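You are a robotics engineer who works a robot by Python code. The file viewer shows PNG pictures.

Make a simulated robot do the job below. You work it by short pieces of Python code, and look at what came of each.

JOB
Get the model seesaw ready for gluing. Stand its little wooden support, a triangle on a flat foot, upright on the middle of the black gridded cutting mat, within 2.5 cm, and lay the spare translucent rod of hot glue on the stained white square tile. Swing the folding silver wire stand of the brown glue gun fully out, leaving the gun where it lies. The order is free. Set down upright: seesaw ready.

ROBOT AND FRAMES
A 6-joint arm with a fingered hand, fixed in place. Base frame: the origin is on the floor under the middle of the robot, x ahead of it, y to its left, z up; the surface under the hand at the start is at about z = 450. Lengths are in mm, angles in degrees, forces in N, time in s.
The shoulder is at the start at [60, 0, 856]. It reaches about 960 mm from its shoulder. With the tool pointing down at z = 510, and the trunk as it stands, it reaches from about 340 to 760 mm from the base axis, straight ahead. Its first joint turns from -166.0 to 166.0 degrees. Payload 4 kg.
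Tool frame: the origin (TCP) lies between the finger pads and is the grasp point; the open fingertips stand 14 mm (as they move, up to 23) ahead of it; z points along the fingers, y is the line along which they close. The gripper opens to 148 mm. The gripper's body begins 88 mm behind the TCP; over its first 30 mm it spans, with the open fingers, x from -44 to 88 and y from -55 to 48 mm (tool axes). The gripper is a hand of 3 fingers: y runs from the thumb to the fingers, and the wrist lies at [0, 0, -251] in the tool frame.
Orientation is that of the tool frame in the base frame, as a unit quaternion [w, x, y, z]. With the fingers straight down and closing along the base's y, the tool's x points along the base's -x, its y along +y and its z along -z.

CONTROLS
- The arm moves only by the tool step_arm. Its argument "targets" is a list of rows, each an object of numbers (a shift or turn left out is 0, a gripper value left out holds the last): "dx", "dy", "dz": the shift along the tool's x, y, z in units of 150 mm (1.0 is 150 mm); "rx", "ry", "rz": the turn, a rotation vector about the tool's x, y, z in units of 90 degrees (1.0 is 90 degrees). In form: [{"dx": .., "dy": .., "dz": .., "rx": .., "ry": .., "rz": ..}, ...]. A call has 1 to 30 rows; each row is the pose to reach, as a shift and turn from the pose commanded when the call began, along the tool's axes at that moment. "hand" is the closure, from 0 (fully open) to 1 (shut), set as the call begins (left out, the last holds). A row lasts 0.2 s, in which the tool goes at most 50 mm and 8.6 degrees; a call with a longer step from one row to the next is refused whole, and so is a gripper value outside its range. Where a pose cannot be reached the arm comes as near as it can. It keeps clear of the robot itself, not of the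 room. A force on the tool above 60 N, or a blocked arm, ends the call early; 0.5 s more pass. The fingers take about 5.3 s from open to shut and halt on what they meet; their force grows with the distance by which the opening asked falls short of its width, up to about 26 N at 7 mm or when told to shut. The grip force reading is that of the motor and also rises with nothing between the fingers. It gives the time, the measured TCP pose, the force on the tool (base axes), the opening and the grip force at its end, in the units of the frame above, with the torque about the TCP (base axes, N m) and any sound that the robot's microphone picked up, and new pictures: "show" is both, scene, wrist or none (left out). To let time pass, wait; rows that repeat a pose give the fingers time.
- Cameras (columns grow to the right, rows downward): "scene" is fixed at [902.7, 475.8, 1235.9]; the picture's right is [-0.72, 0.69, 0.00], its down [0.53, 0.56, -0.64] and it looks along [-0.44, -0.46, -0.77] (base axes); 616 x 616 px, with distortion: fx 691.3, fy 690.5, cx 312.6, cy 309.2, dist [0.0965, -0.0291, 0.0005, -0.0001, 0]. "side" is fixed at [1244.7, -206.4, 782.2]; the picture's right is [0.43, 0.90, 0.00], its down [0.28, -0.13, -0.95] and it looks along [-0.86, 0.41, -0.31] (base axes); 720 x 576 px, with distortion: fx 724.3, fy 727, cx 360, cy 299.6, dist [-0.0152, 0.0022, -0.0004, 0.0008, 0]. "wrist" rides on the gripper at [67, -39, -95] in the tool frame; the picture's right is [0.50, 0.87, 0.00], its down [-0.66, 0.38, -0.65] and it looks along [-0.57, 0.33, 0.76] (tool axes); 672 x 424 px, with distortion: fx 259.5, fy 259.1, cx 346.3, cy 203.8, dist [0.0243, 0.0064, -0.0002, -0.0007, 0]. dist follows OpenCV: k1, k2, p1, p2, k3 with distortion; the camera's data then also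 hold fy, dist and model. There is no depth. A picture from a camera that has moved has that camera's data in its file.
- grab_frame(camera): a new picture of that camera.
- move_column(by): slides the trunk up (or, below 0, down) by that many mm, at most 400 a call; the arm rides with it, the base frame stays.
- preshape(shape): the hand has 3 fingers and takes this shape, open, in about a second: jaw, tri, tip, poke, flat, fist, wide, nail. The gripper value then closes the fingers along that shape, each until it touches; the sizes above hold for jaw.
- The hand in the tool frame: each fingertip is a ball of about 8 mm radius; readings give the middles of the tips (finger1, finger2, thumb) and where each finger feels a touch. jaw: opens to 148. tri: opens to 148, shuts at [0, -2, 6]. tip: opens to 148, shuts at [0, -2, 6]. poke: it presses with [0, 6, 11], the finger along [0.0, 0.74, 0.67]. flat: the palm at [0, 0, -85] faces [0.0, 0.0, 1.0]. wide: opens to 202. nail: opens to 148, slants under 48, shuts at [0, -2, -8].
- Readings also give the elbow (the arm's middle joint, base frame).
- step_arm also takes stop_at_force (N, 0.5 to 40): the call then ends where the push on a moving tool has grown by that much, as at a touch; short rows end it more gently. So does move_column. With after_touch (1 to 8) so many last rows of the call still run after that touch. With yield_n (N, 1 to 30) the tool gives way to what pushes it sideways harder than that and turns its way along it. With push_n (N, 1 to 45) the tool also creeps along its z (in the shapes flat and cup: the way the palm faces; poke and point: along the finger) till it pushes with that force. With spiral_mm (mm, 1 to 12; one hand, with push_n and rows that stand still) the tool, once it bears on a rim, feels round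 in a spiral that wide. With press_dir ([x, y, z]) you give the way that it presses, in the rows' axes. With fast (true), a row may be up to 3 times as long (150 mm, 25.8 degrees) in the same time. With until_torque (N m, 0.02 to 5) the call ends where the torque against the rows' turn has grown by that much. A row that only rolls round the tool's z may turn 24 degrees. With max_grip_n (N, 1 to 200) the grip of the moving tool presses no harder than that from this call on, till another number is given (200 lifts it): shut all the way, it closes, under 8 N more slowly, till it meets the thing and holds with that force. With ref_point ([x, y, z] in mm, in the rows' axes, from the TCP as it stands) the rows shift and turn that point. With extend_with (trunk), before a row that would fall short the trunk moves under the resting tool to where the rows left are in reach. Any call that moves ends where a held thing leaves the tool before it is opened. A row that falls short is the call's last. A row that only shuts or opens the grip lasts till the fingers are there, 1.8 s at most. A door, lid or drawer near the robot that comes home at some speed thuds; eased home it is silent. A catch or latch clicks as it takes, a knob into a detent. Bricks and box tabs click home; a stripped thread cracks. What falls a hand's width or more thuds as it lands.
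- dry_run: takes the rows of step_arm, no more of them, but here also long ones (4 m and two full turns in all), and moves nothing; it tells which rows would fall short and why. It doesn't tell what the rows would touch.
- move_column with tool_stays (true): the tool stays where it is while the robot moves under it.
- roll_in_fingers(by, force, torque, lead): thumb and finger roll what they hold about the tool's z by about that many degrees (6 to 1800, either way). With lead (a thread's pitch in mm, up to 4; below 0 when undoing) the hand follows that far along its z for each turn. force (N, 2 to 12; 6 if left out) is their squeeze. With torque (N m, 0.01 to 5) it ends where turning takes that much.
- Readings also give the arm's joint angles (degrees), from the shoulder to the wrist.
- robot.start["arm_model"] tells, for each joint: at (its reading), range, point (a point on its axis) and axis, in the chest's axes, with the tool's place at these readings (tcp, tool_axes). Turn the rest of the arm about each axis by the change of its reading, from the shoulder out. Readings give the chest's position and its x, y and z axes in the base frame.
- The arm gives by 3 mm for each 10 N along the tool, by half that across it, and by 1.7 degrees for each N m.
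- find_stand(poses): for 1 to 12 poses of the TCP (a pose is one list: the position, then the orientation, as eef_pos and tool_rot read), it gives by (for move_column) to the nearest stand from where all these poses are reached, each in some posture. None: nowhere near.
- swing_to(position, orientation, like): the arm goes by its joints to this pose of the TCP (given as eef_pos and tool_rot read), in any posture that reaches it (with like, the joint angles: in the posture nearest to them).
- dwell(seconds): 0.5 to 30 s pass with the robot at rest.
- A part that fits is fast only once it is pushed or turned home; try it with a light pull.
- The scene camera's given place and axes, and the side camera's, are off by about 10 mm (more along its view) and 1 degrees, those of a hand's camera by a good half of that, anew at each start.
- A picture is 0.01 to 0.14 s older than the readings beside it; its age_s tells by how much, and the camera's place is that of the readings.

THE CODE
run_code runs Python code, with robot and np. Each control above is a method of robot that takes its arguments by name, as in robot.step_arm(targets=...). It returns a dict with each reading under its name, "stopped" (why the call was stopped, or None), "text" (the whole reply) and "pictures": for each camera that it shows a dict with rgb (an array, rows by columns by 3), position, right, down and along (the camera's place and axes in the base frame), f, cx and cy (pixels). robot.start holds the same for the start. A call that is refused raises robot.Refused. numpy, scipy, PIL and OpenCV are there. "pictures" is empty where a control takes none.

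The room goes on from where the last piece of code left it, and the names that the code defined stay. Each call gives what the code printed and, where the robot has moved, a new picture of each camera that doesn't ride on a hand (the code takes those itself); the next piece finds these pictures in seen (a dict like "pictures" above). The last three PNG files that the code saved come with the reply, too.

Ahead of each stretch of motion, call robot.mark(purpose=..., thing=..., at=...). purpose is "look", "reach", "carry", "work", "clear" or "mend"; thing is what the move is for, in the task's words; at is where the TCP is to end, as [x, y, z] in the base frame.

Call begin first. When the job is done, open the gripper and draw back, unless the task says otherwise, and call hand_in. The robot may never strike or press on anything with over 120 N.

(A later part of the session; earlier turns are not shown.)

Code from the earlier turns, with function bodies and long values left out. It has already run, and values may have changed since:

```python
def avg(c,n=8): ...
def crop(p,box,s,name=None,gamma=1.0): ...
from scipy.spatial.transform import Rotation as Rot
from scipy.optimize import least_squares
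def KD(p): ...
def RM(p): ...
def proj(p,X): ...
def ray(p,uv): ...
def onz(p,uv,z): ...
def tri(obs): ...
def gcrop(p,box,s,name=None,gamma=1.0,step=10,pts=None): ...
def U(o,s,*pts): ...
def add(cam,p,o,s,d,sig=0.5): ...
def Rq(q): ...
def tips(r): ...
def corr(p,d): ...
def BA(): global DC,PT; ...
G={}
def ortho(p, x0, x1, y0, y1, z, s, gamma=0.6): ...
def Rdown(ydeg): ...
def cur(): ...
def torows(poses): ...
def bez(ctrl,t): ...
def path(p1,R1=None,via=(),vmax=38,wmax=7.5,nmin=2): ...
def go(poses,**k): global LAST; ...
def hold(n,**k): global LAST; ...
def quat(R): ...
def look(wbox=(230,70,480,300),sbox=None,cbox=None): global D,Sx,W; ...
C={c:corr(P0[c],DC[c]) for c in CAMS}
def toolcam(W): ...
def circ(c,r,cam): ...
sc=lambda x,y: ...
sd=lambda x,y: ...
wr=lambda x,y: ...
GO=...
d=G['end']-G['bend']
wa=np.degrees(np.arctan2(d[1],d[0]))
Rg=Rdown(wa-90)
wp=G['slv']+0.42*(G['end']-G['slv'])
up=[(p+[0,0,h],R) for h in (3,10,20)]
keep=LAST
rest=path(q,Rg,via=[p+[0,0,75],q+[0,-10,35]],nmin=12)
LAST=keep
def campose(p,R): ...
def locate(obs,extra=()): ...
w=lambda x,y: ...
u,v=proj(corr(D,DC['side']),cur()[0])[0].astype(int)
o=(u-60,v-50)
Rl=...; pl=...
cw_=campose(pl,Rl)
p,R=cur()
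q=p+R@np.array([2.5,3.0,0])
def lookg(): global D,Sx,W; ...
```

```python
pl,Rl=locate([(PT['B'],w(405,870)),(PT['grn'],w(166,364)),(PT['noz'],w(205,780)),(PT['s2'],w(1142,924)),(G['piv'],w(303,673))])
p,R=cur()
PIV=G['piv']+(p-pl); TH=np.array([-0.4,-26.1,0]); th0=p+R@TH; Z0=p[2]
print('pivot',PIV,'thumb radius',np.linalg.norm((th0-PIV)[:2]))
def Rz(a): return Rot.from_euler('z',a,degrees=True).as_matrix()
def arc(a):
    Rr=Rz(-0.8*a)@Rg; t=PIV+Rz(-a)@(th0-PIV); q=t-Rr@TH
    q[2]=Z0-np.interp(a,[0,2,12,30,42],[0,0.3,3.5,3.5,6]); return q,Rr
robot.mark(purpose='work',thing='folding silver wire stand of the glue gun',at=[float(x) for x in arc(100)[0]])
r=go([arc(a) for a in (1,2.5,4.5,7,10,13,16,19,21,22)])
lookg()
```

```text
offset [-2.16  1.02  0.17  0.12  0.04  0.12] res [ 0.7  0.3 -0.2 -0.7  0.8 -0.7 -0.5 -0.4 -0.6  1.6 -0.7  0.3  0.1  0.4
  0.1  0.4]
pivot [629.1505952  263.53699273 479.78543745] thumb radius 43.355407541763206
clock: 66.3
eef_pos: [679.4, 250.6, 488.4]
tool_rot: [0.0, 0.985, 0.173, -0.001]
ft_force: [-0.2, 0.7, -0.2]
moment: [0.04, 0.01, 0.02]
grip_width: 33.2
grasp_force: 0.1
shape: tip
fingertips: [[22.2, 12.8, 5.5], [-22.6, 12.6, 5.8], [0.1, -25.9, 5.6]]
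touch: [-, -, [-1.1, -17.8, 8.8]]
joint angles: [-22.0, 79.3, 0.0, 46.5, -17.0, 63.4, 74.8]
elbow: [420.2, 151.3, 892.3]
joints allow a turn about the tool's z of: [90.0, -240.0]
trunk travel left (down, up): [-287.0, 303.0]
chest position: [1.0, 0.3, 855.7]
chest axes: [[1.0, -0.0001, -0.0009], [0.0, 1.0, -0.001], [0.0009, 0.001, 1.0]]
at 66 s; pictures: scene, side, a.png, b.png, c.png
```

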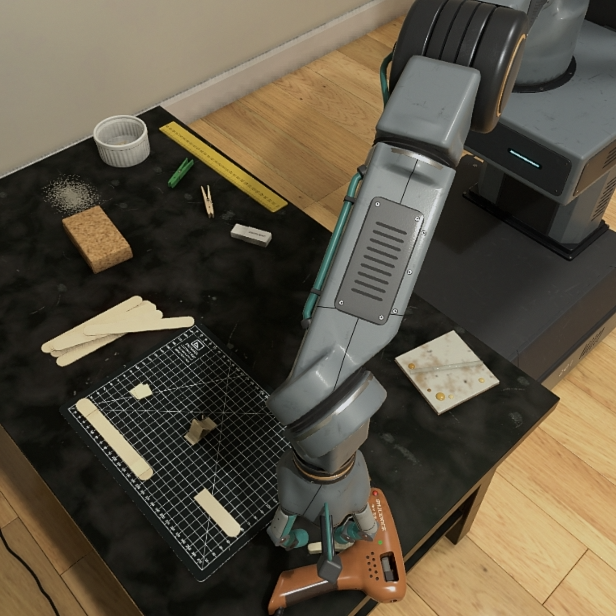

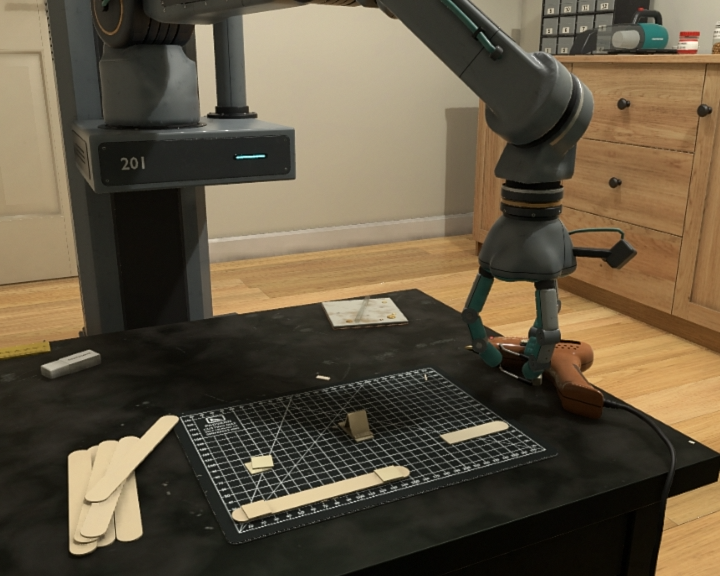

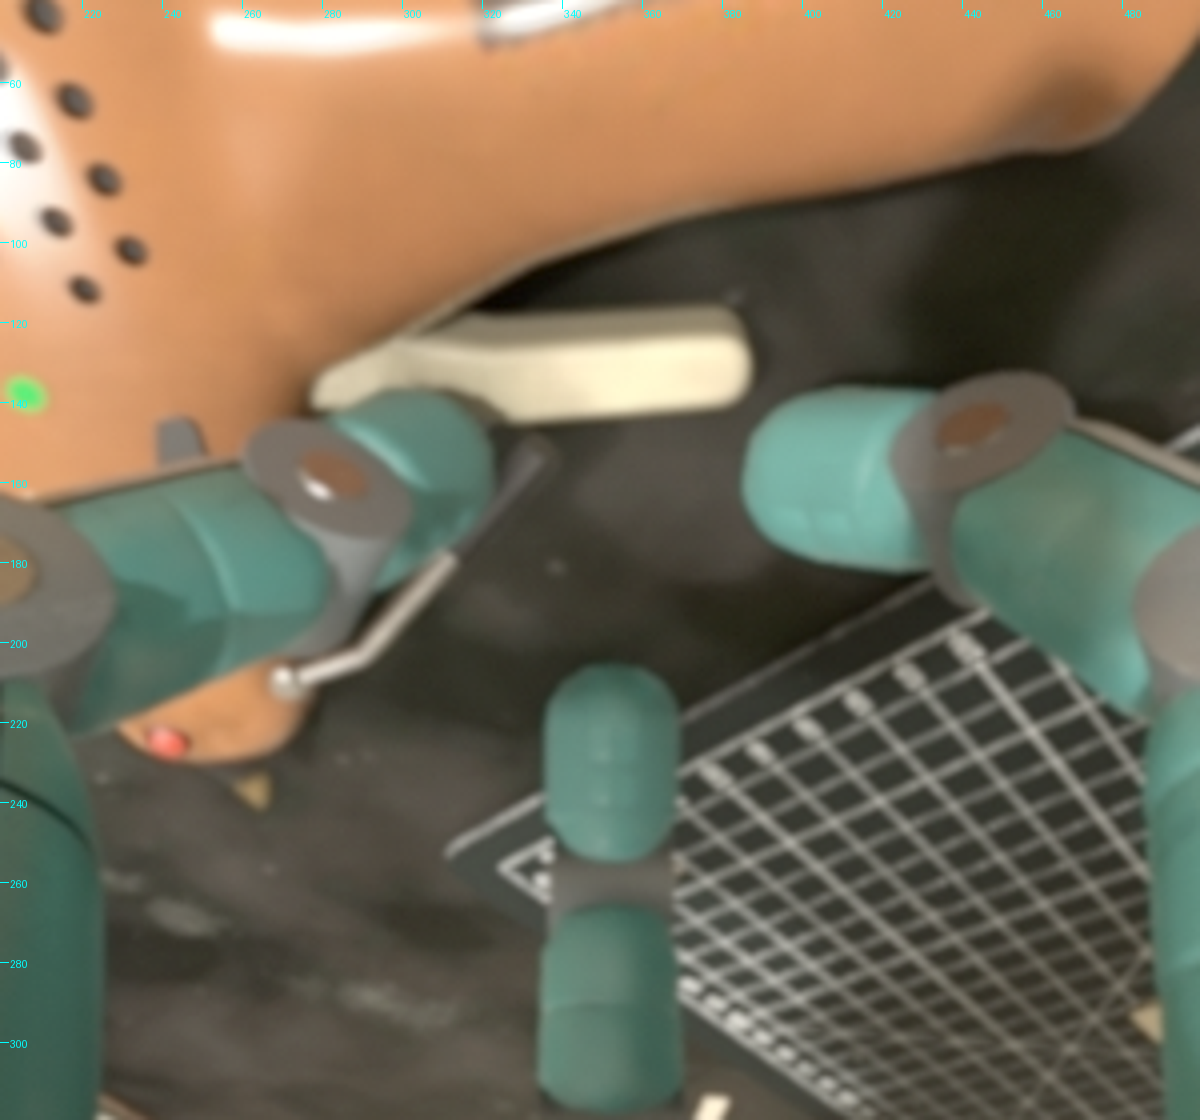

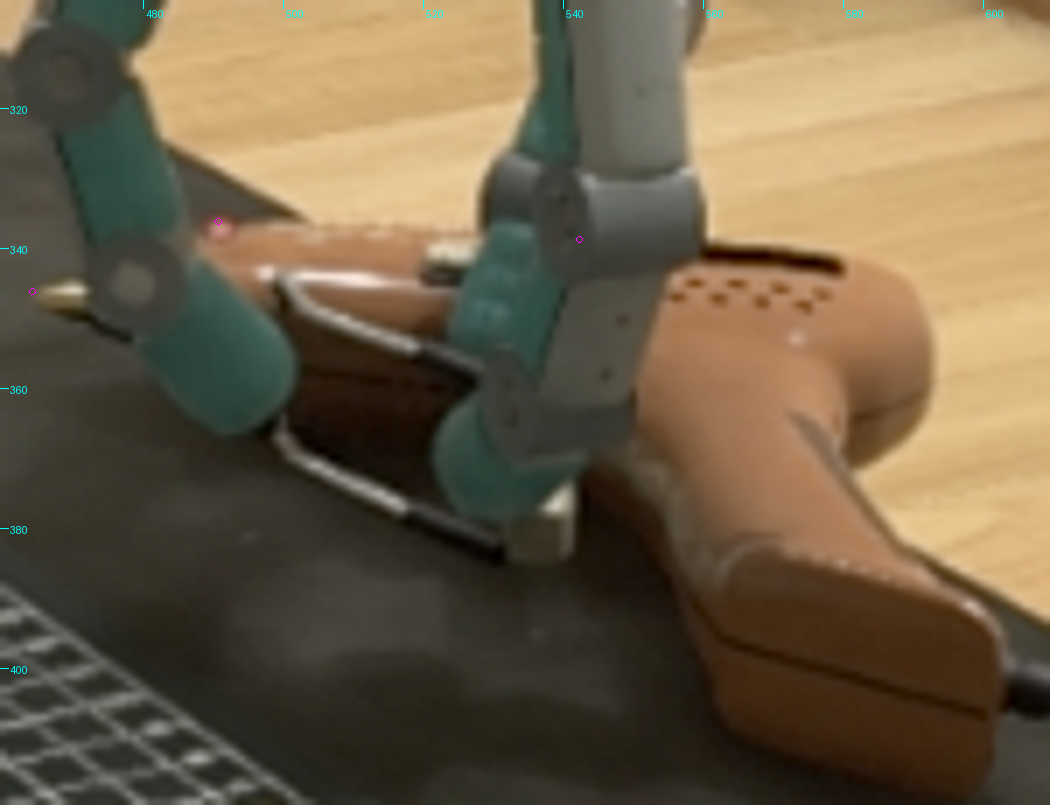

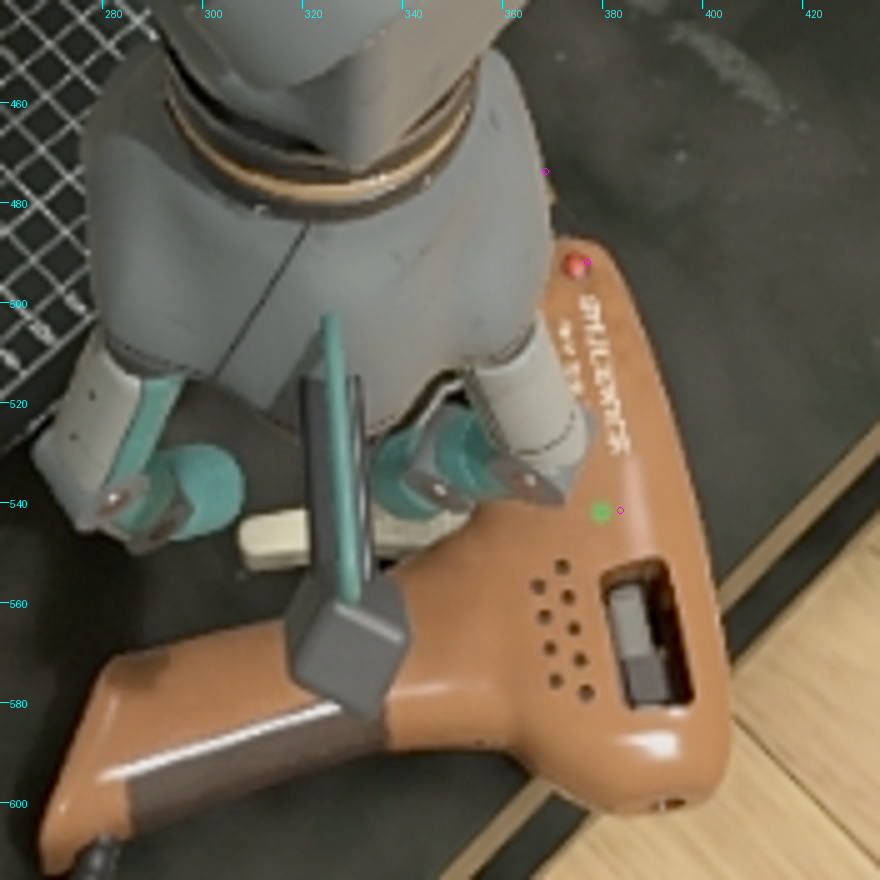

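```python
def ang(v): return np.degrees(np.arctan2(v[1],v[0]))
s_=lambda x,y:U((260,440),5,(x,y)); d_=lambda x,y:U((460,305),7,(x,y))
def gunpose(led,grn):
    a=onz(C['scene'],s_(*led),PT['led'][2]); b=onz(C['scene'],s_(*grn),PT['grn'][2])
    a0=onz(C['scene'],s_(587,263),PT['led'][2]); b0=onz(C['scene'],s_(621,510),PT['grn'][2])
    t=ang(b-a)-ang(b0-a0); print('led',(a-a0).round(1),'grn',(b-b0).round(1),'turn',round(t,1),'piv',(a+Rz(t)@(G['piv']-a0)).round(1)); return t
def standang(piv,end):
    c=campose(*cur()); a=onz(c,w(*piv),479.3); b=onz(c,w(*end),479); print('piv',a.round(1),'end',b.round(1),'len',np.linalg.norm(b-a).round(1),'swing',round(ang(G['end']-G['piv'])-ang(b-a),1)); return a,b
gunpose((576,265),(601,512)); standang((287,682),(547,445))
print('low end',onz(C['side'],d_(500,553),453), 'low piv',onz(C['side'],d_(280,432),453))
print(robot.grab_frame(camera='side').keys())
```

```text
led [ 2.2 -1.4  0. ] grn [ 3.5 -2.6  0. ] turn -1.8 piv [629.1 262.5 480. ]
piv [630.9 261.4 479.3] end [682.8 266.3 479. ] len 52.2 swing 25.4
low end [681.77627324 266.1184185  453.        ] low piv [629.41371236 263.08380657 453.        ]
dict_keys(['stopped', 'text', 'taken', 'pictures'])
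at 66 s; pictures: none, as the robot has not moved
```

```python
def setarc(piv,rad,a1,k=0.8,z1=None,step=3.0):
    p,R=cur(); t=p+R@TH; v=t-piv; v[2]=0; r0=np.linalg.norm(v); y0=ang(R[:,1])
    n=max(3,int(np.ceil(a1/step))+1); out=[]
    sp=np.ones(n); sp[0]=sp[-1]=.5; S_=np.cumsum(sp)/sp.sum()
    for s in S_:
        a=a1*s; Rr=Rdown(y0-k*a); q=piv+Rz(-a)@v*(1+s*(rad/r0-1))-Rr@TH; q[2]=p[2] if z1 is None else p[2]+s*(z1-p[2]); out.append((q,Rr))
    print('r0',r0); return out
r=go(setarc(np.array([630.7,261.6,479]),44,24,z1=487.5))
lookg()
```

```text
r0 41.64544421351933
clock: 69.0
eef_pos: [675.0, 231.7, 487.8]
tool_rot: [-0.001, 1.0, 0.006, 0.002]
ft_force: [0.2, 0.6, 0.7]
moment: [-0.01, 0.04, 0.0]
grip_width: 35.3
grasp_force: 0.0
shape: tip
fingertips: [[22.2, 12.8, 5.5], [-22.6, 12.6, 5.8], [-0.3, -25.7, 6.7]]
touch: [-, -, [-0.8, -18.9, 8.0]]
joint angles: [-20.6, 77.0, 0.0, 52.2, -15.7, 59.0, 94.0]
elbow: [425.1, 137.9, 906.5]
joints allow a turn about the tool's z of: [80.0, -260.0]
trunk travel left (down, up): [-287.0, 303.0]
chest position: [1.0, 0.3, 855.8]
chest axes: [[1.0, 0.0, -0.001], [0.0, 1.0, -0.0009], [0.001, 0.0009, 1.0]]
at 69 s; pictures: scene, side, a.png, b.png, c.png
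```

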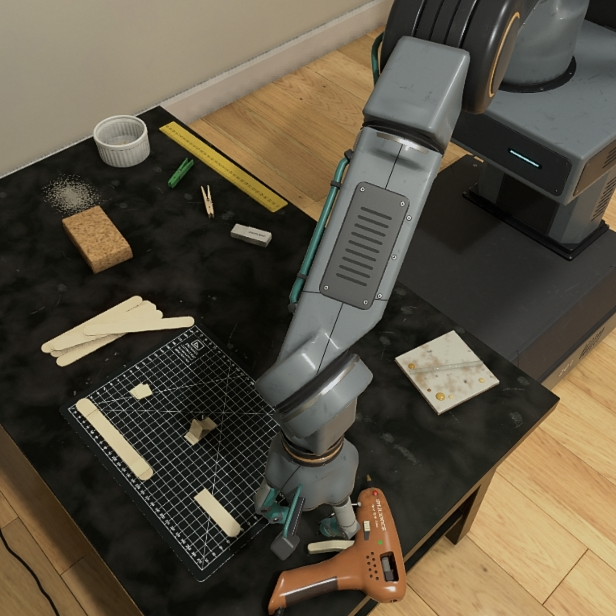

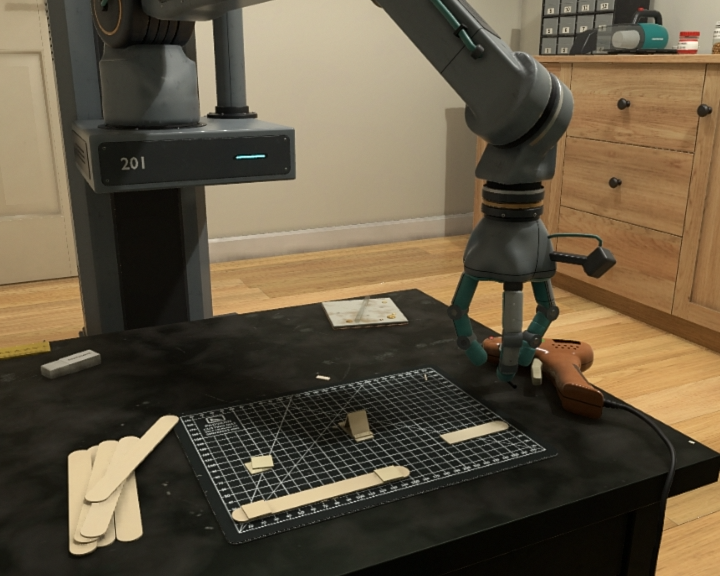

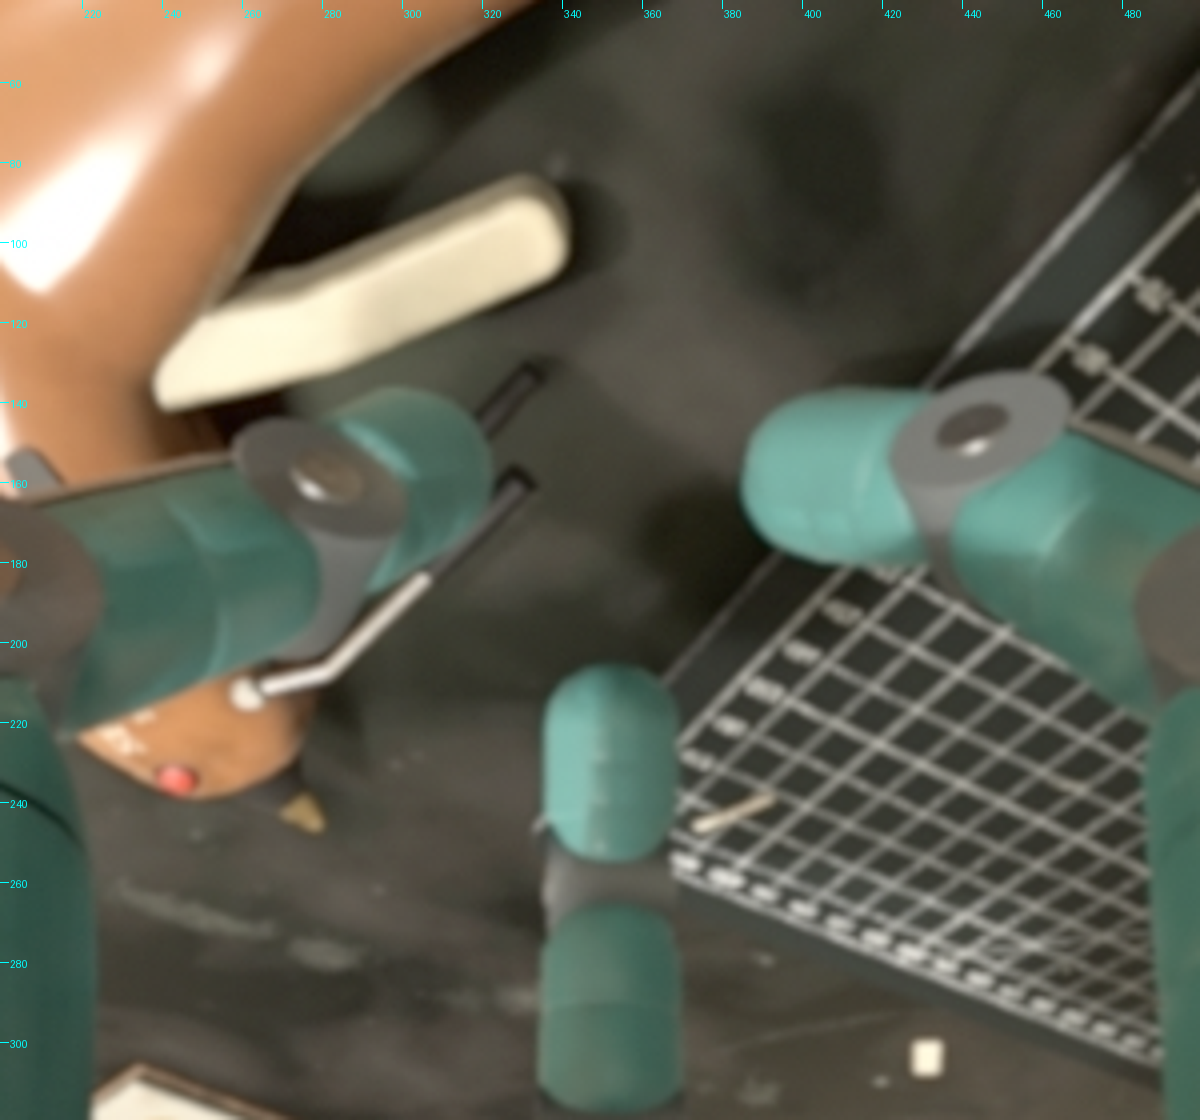

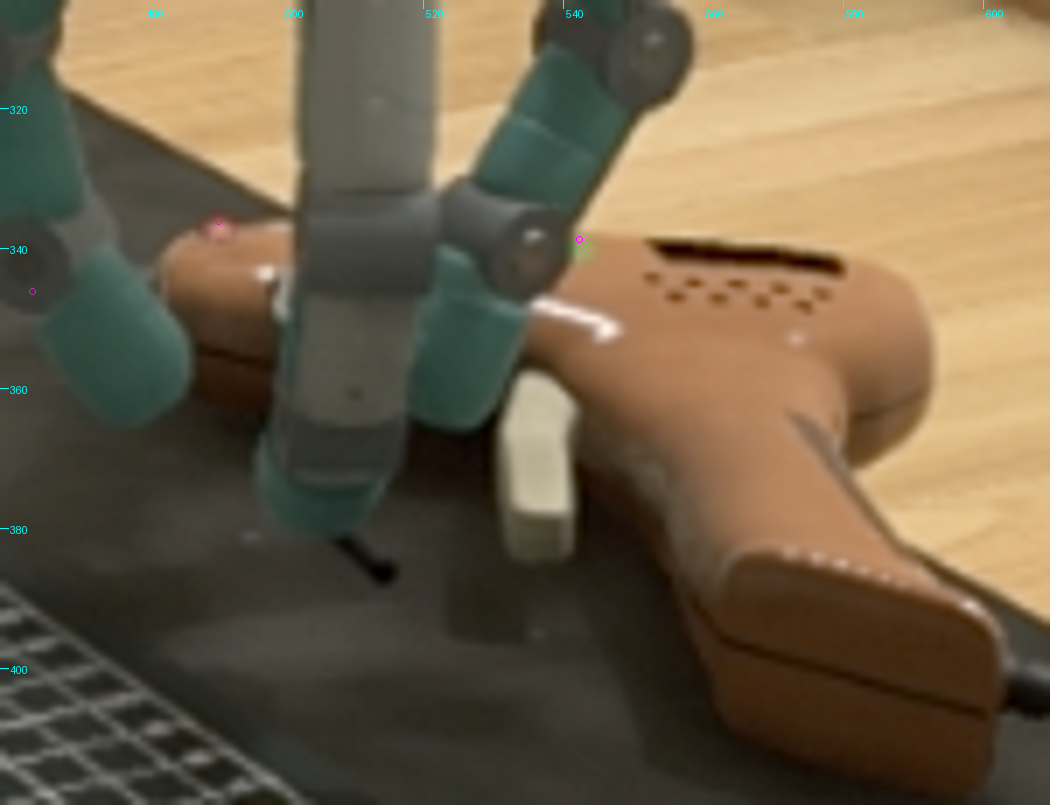

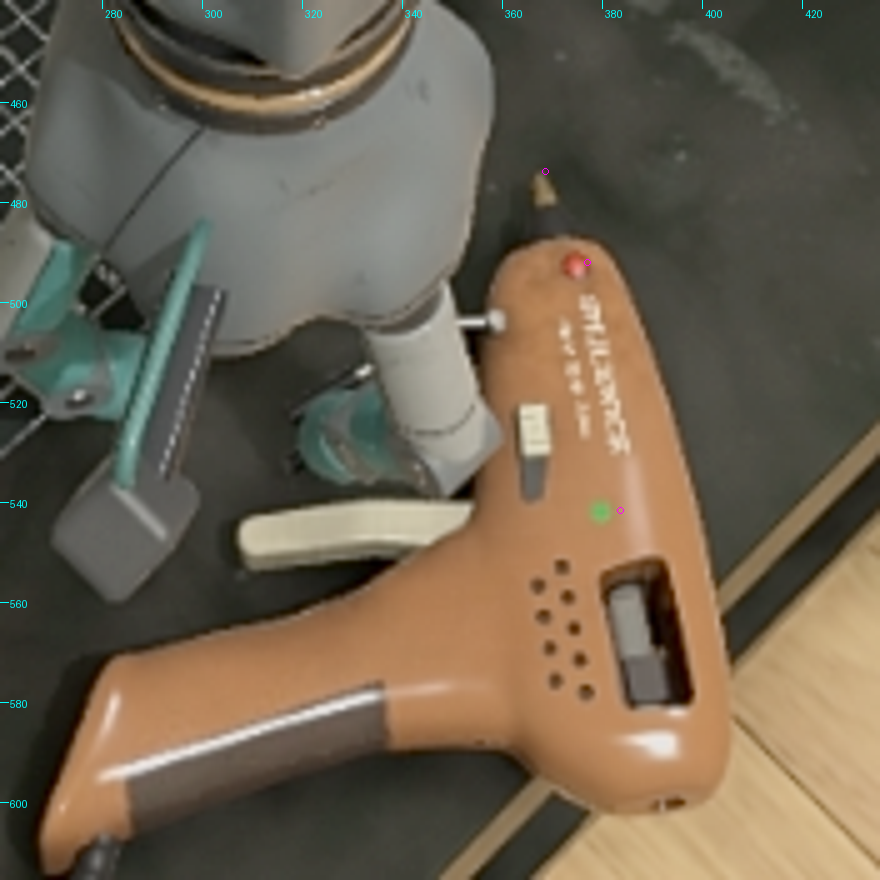

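```python
gunpose((576,265),(600,512)); a,b=standang((247,694),(525,478))
r=go(setarc(np.array([630.5,261.8,479]),42,27),stop_at_force=0.8)
lookg()
```

```text
led [ 2.2 -1.4  0. ] grn [ 3.7 -2.8  0. ] turn -2.0 piv [629.1 262.4 480. ]
piv [628.6 262.  479.3] end [678.7 245.6 479. ] len 52.7 swing 48.8
r0 43.96967728057681
clock: 71.4
eef_pos: [657.4, 216.1, 487.6]
tool_rot: [0.002, 0.984, -0.178, 0.001]
ft_force: [0.5, 0.3, 0.4]
moment: [0.04, -0.02, 0.01]
grip_width: 35.2
grasp_force: 0.1
shape: tip
fingertips: [[22.2, 12.8, 5.5], [-22.6, 12.6, 5.8], [-0.3, -25.7, 6.7]]
touch: [-, -, [-1.6, -18.9, 8.3]]
joint angles: [-19.9, 73.5, 0.0, 61.1, -14.1, 53.0, 116.5]
elbow: [421.9, 131.9, 930.2]
joints allow a turn about the tool's z of: [50.0, -290.0]
trunk travel left (down, up): [-287.0, 303.0]
chest position: [1.0, 0.3, 855.8]
chest axes: [[1.0, 0.0, -0.0009], [0.0, 1.0, -0.0009], [0.0009, 0.0009, 1.0]]
at 71 s; pictures: scene, side, a.png, b.png, c.png
```

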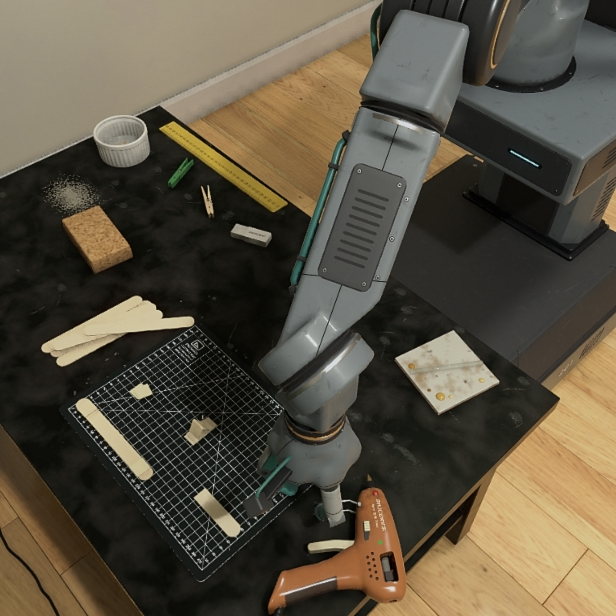

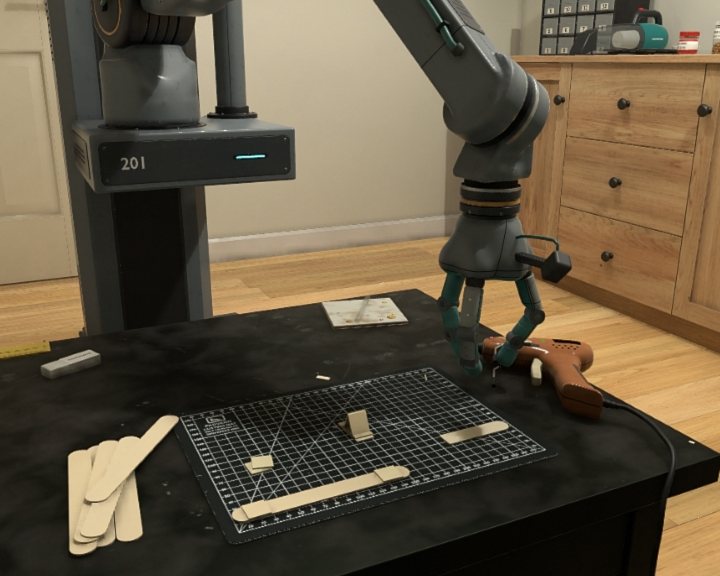

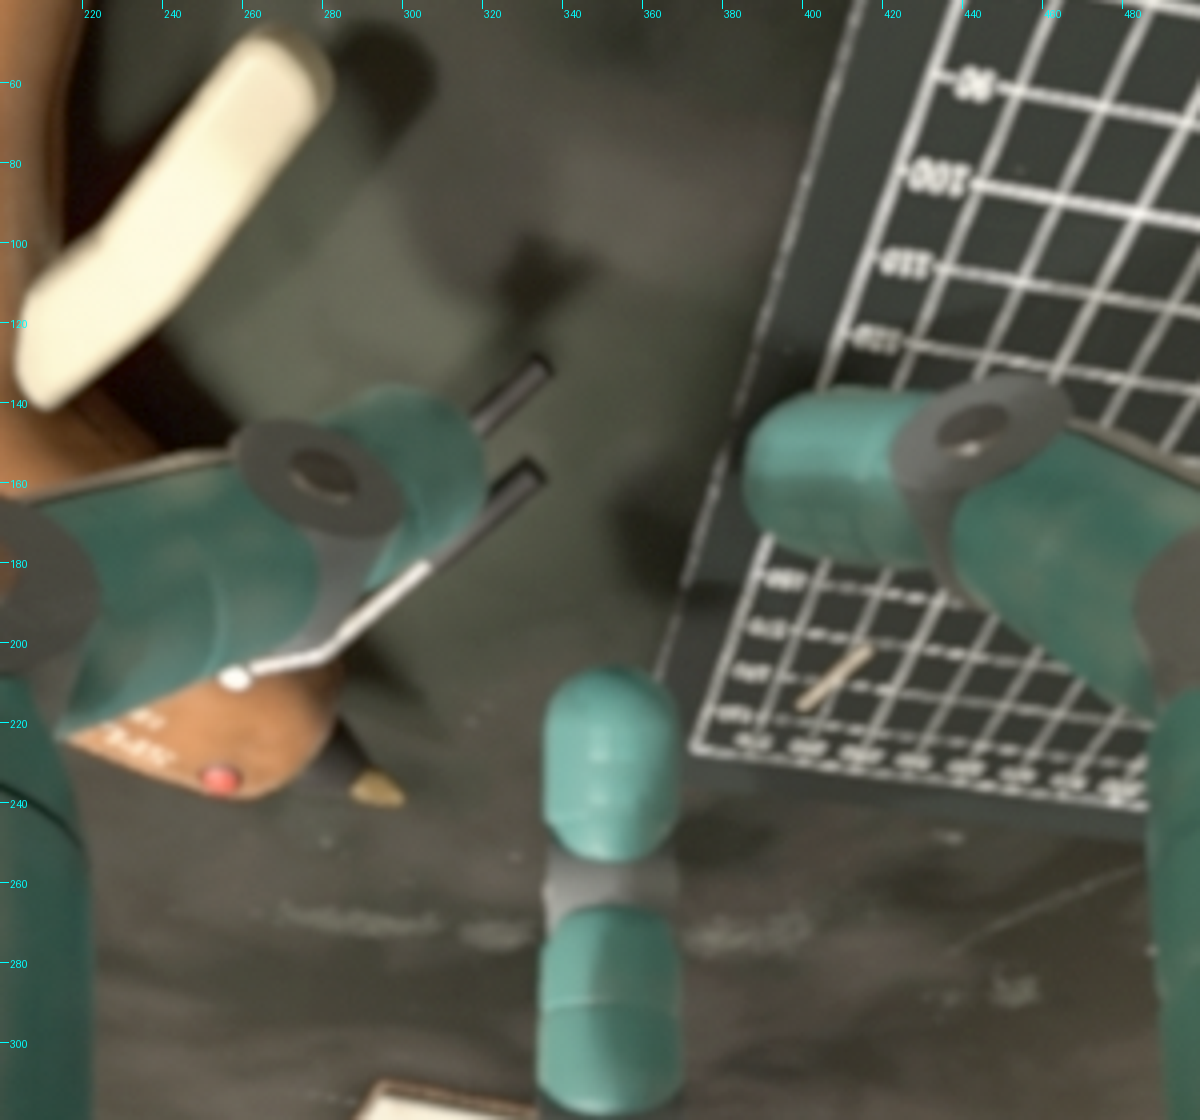

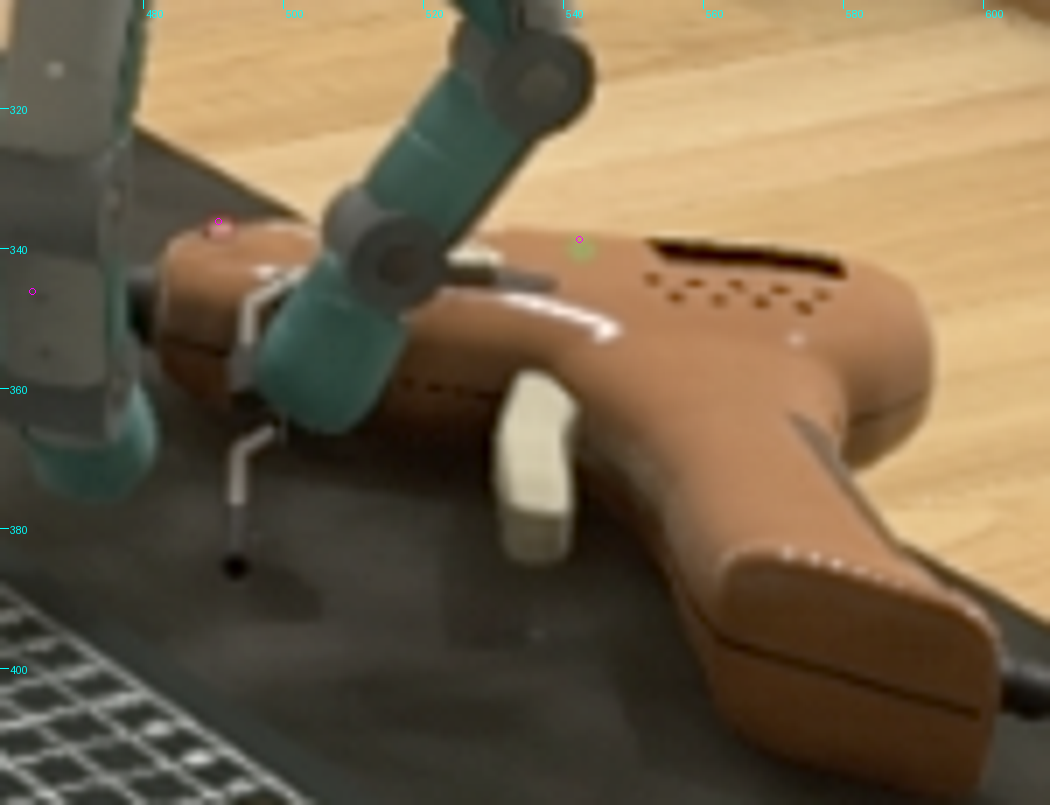

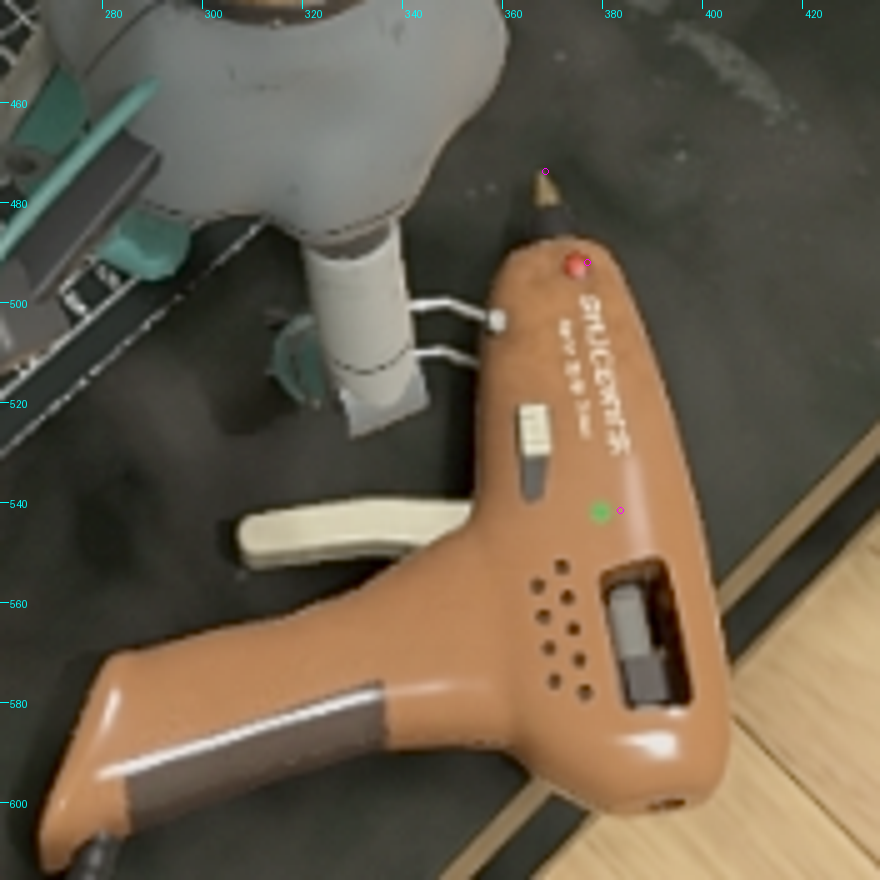

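```python
gunpose((577,265),(600,512)); a,b=standang((234,678),(535,469))
r=go(setarc(np.array([630,262,479]),42,12,step=2.5),stop_at_force=0.6)
lookg()
```

```text
led [ 2.  -1.2  0. ] grn [ 3.7 -2.8  0. ] turn -2.3 piv [628.9 262.4 480. ]
piv [628.1 262.6 479.3] end [667.4 226.7 479. ] len 53.2 swing 73.1
r0 41.9818836596116
clock: 73.1
eef_pos: [648.7, 209.1, 486.5]
tool_rot: [-0.002, 0.965, -0.264, -0.004]
ft_force: [-0.7, 0.4, 0.8]
moment: [0.02, 0.06, 0.0]
grip_width: 35.2
grasp_force: 0.1
shape: tip
fingertips: [[22.2, 12.8, 5.5], [-22.6, 12.6, 5.8], [-0.3, -25.7, 6.7]]
joint angles: [-19.5, 71.9, 0.0, 65.1, -12.6, 50.1, 126.4]
elbow: [419.9, 128.0, 944.6]
joints allow a turn about the tool's z of: [40.0, -300.0]
trunk travel left (down, up): [-287.0, 303.0]
chest position: [1.0, 0.3, 855.8]
chest axes: [[1.0, 0.0, -0.0009], [0.0, 1.0, -0.0009], [0.0009, 0.0009, 1.0]]
at 73 s; pictures: scene, side, a.png, b.png, c.png
```

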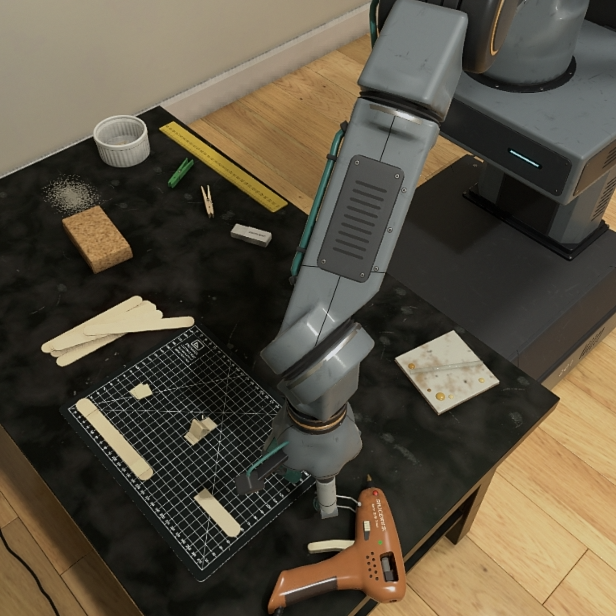

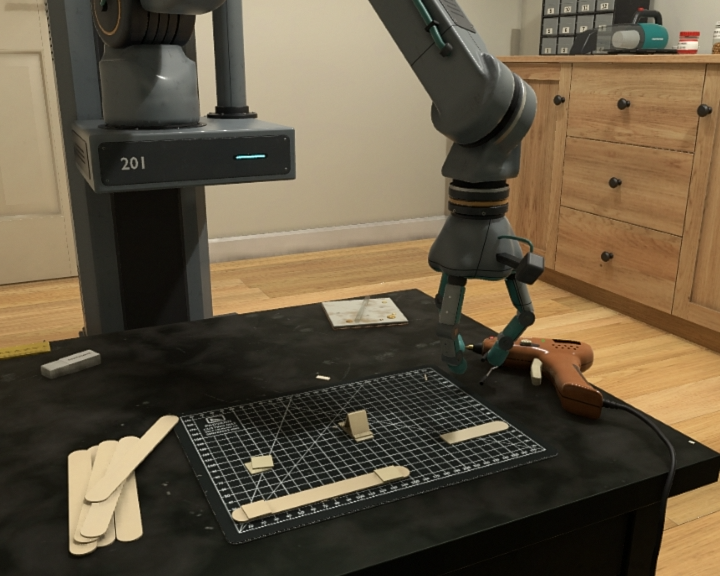

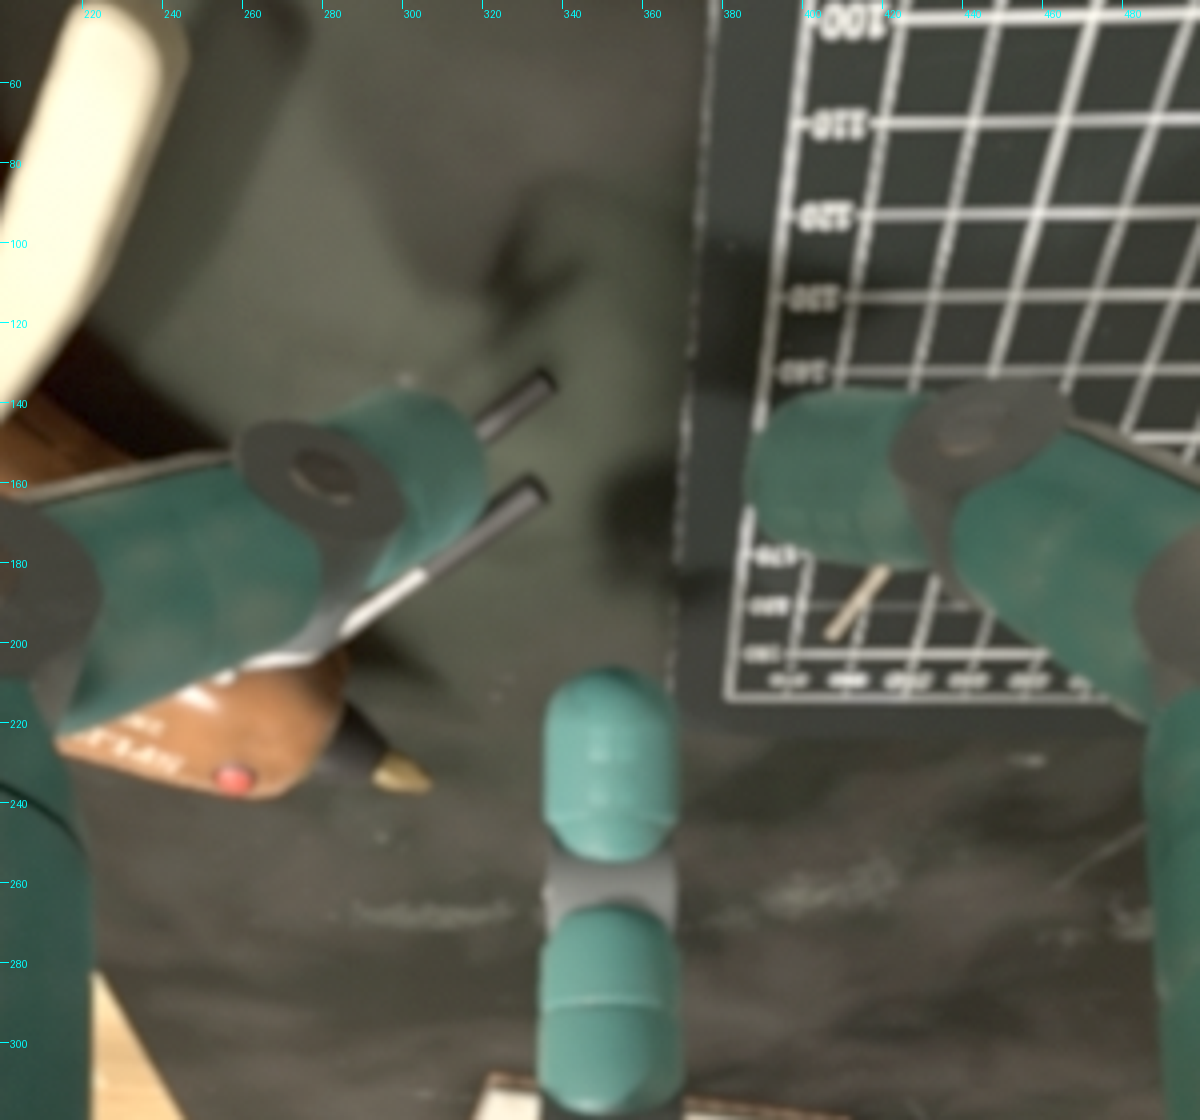

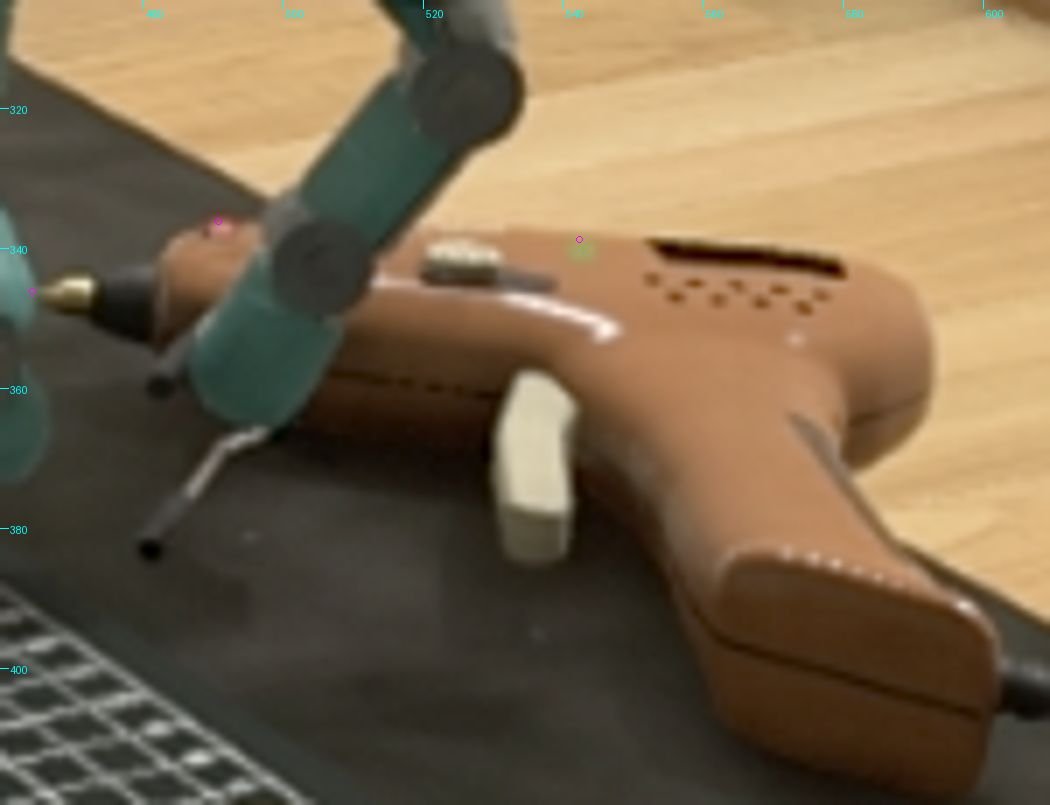

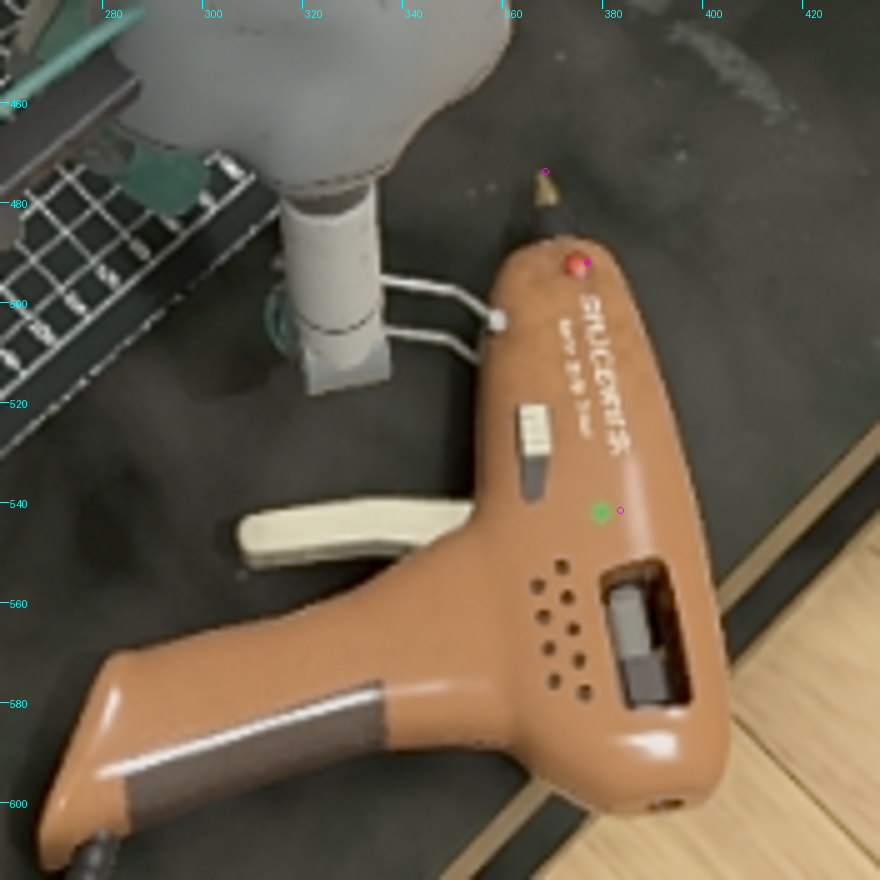

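```python
def lowang(end,piv=(629.2,262.6,453)):
    b=onz(C['side'],d_(*end),453); print('low end',b.round(1),'len',np.linalg.norm(b-piv).round(1),'swing',round(ang(G['end']-G['piv'])-ang(b-piv),1))
gunpose((577,264),(600,512)); a,b=standang((222,672),(540,486)); lowang((150,549))
r=go(setarc(np.array([629.5,262,479]),42,12,k=0.7,step=2.5),stop_at_force=0.6)
lookg()
```

```text
led [ 1.9 -1.4  0. ] grn [ 3.7 -2.8  0. ] turn -2.3 piv [628.7 262.3 480. ]
piv [629.4 261.2 479.3] end [658.7 217.3 479. ] len 52.8 swing 87.0
low end [657.8 218.4 453. ] len 52.6 swing 87.8
r0 44.12535488700292
clock: 74.9
eef_pos: [635.7, 208.4, 487.8]
tool_rot: [0.003, 0.942, -0.334, 0.001]
ft_force: [0.4, 0.2, -0.4]
moment: [-0.02, -0.01, -0.02]
grip_width: 35.2
grasp_force: 0.0
shape: tip
fingertips: [[22.2, 12.8, 5.5], [-22.6, 12.6, 5.8], [-0.3, -25.7, 6.7]]
touch: [-, -, [-2.2, -19.6, 7.9]]
joint angles: [-19.9, 70.3, 0.0, 69.3, -12.6, 47.0, 136.8]
elbow: [419.7, 128.0, 953.5]
joints allow a turn about the tool's z of: [30.0, -310.0]
trunk travel left (down, up): [-287.0, 303.0]
chest position: [1.0, 0.3, 855.8]
chest axes: [[1.0, 0.0, -0.0009], [0.0, 1.0, -0.0009], [0.0009, 0.0009, 1.0]]
at 75 s; pictures: scene, side, a.png, b.png, c.png
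```

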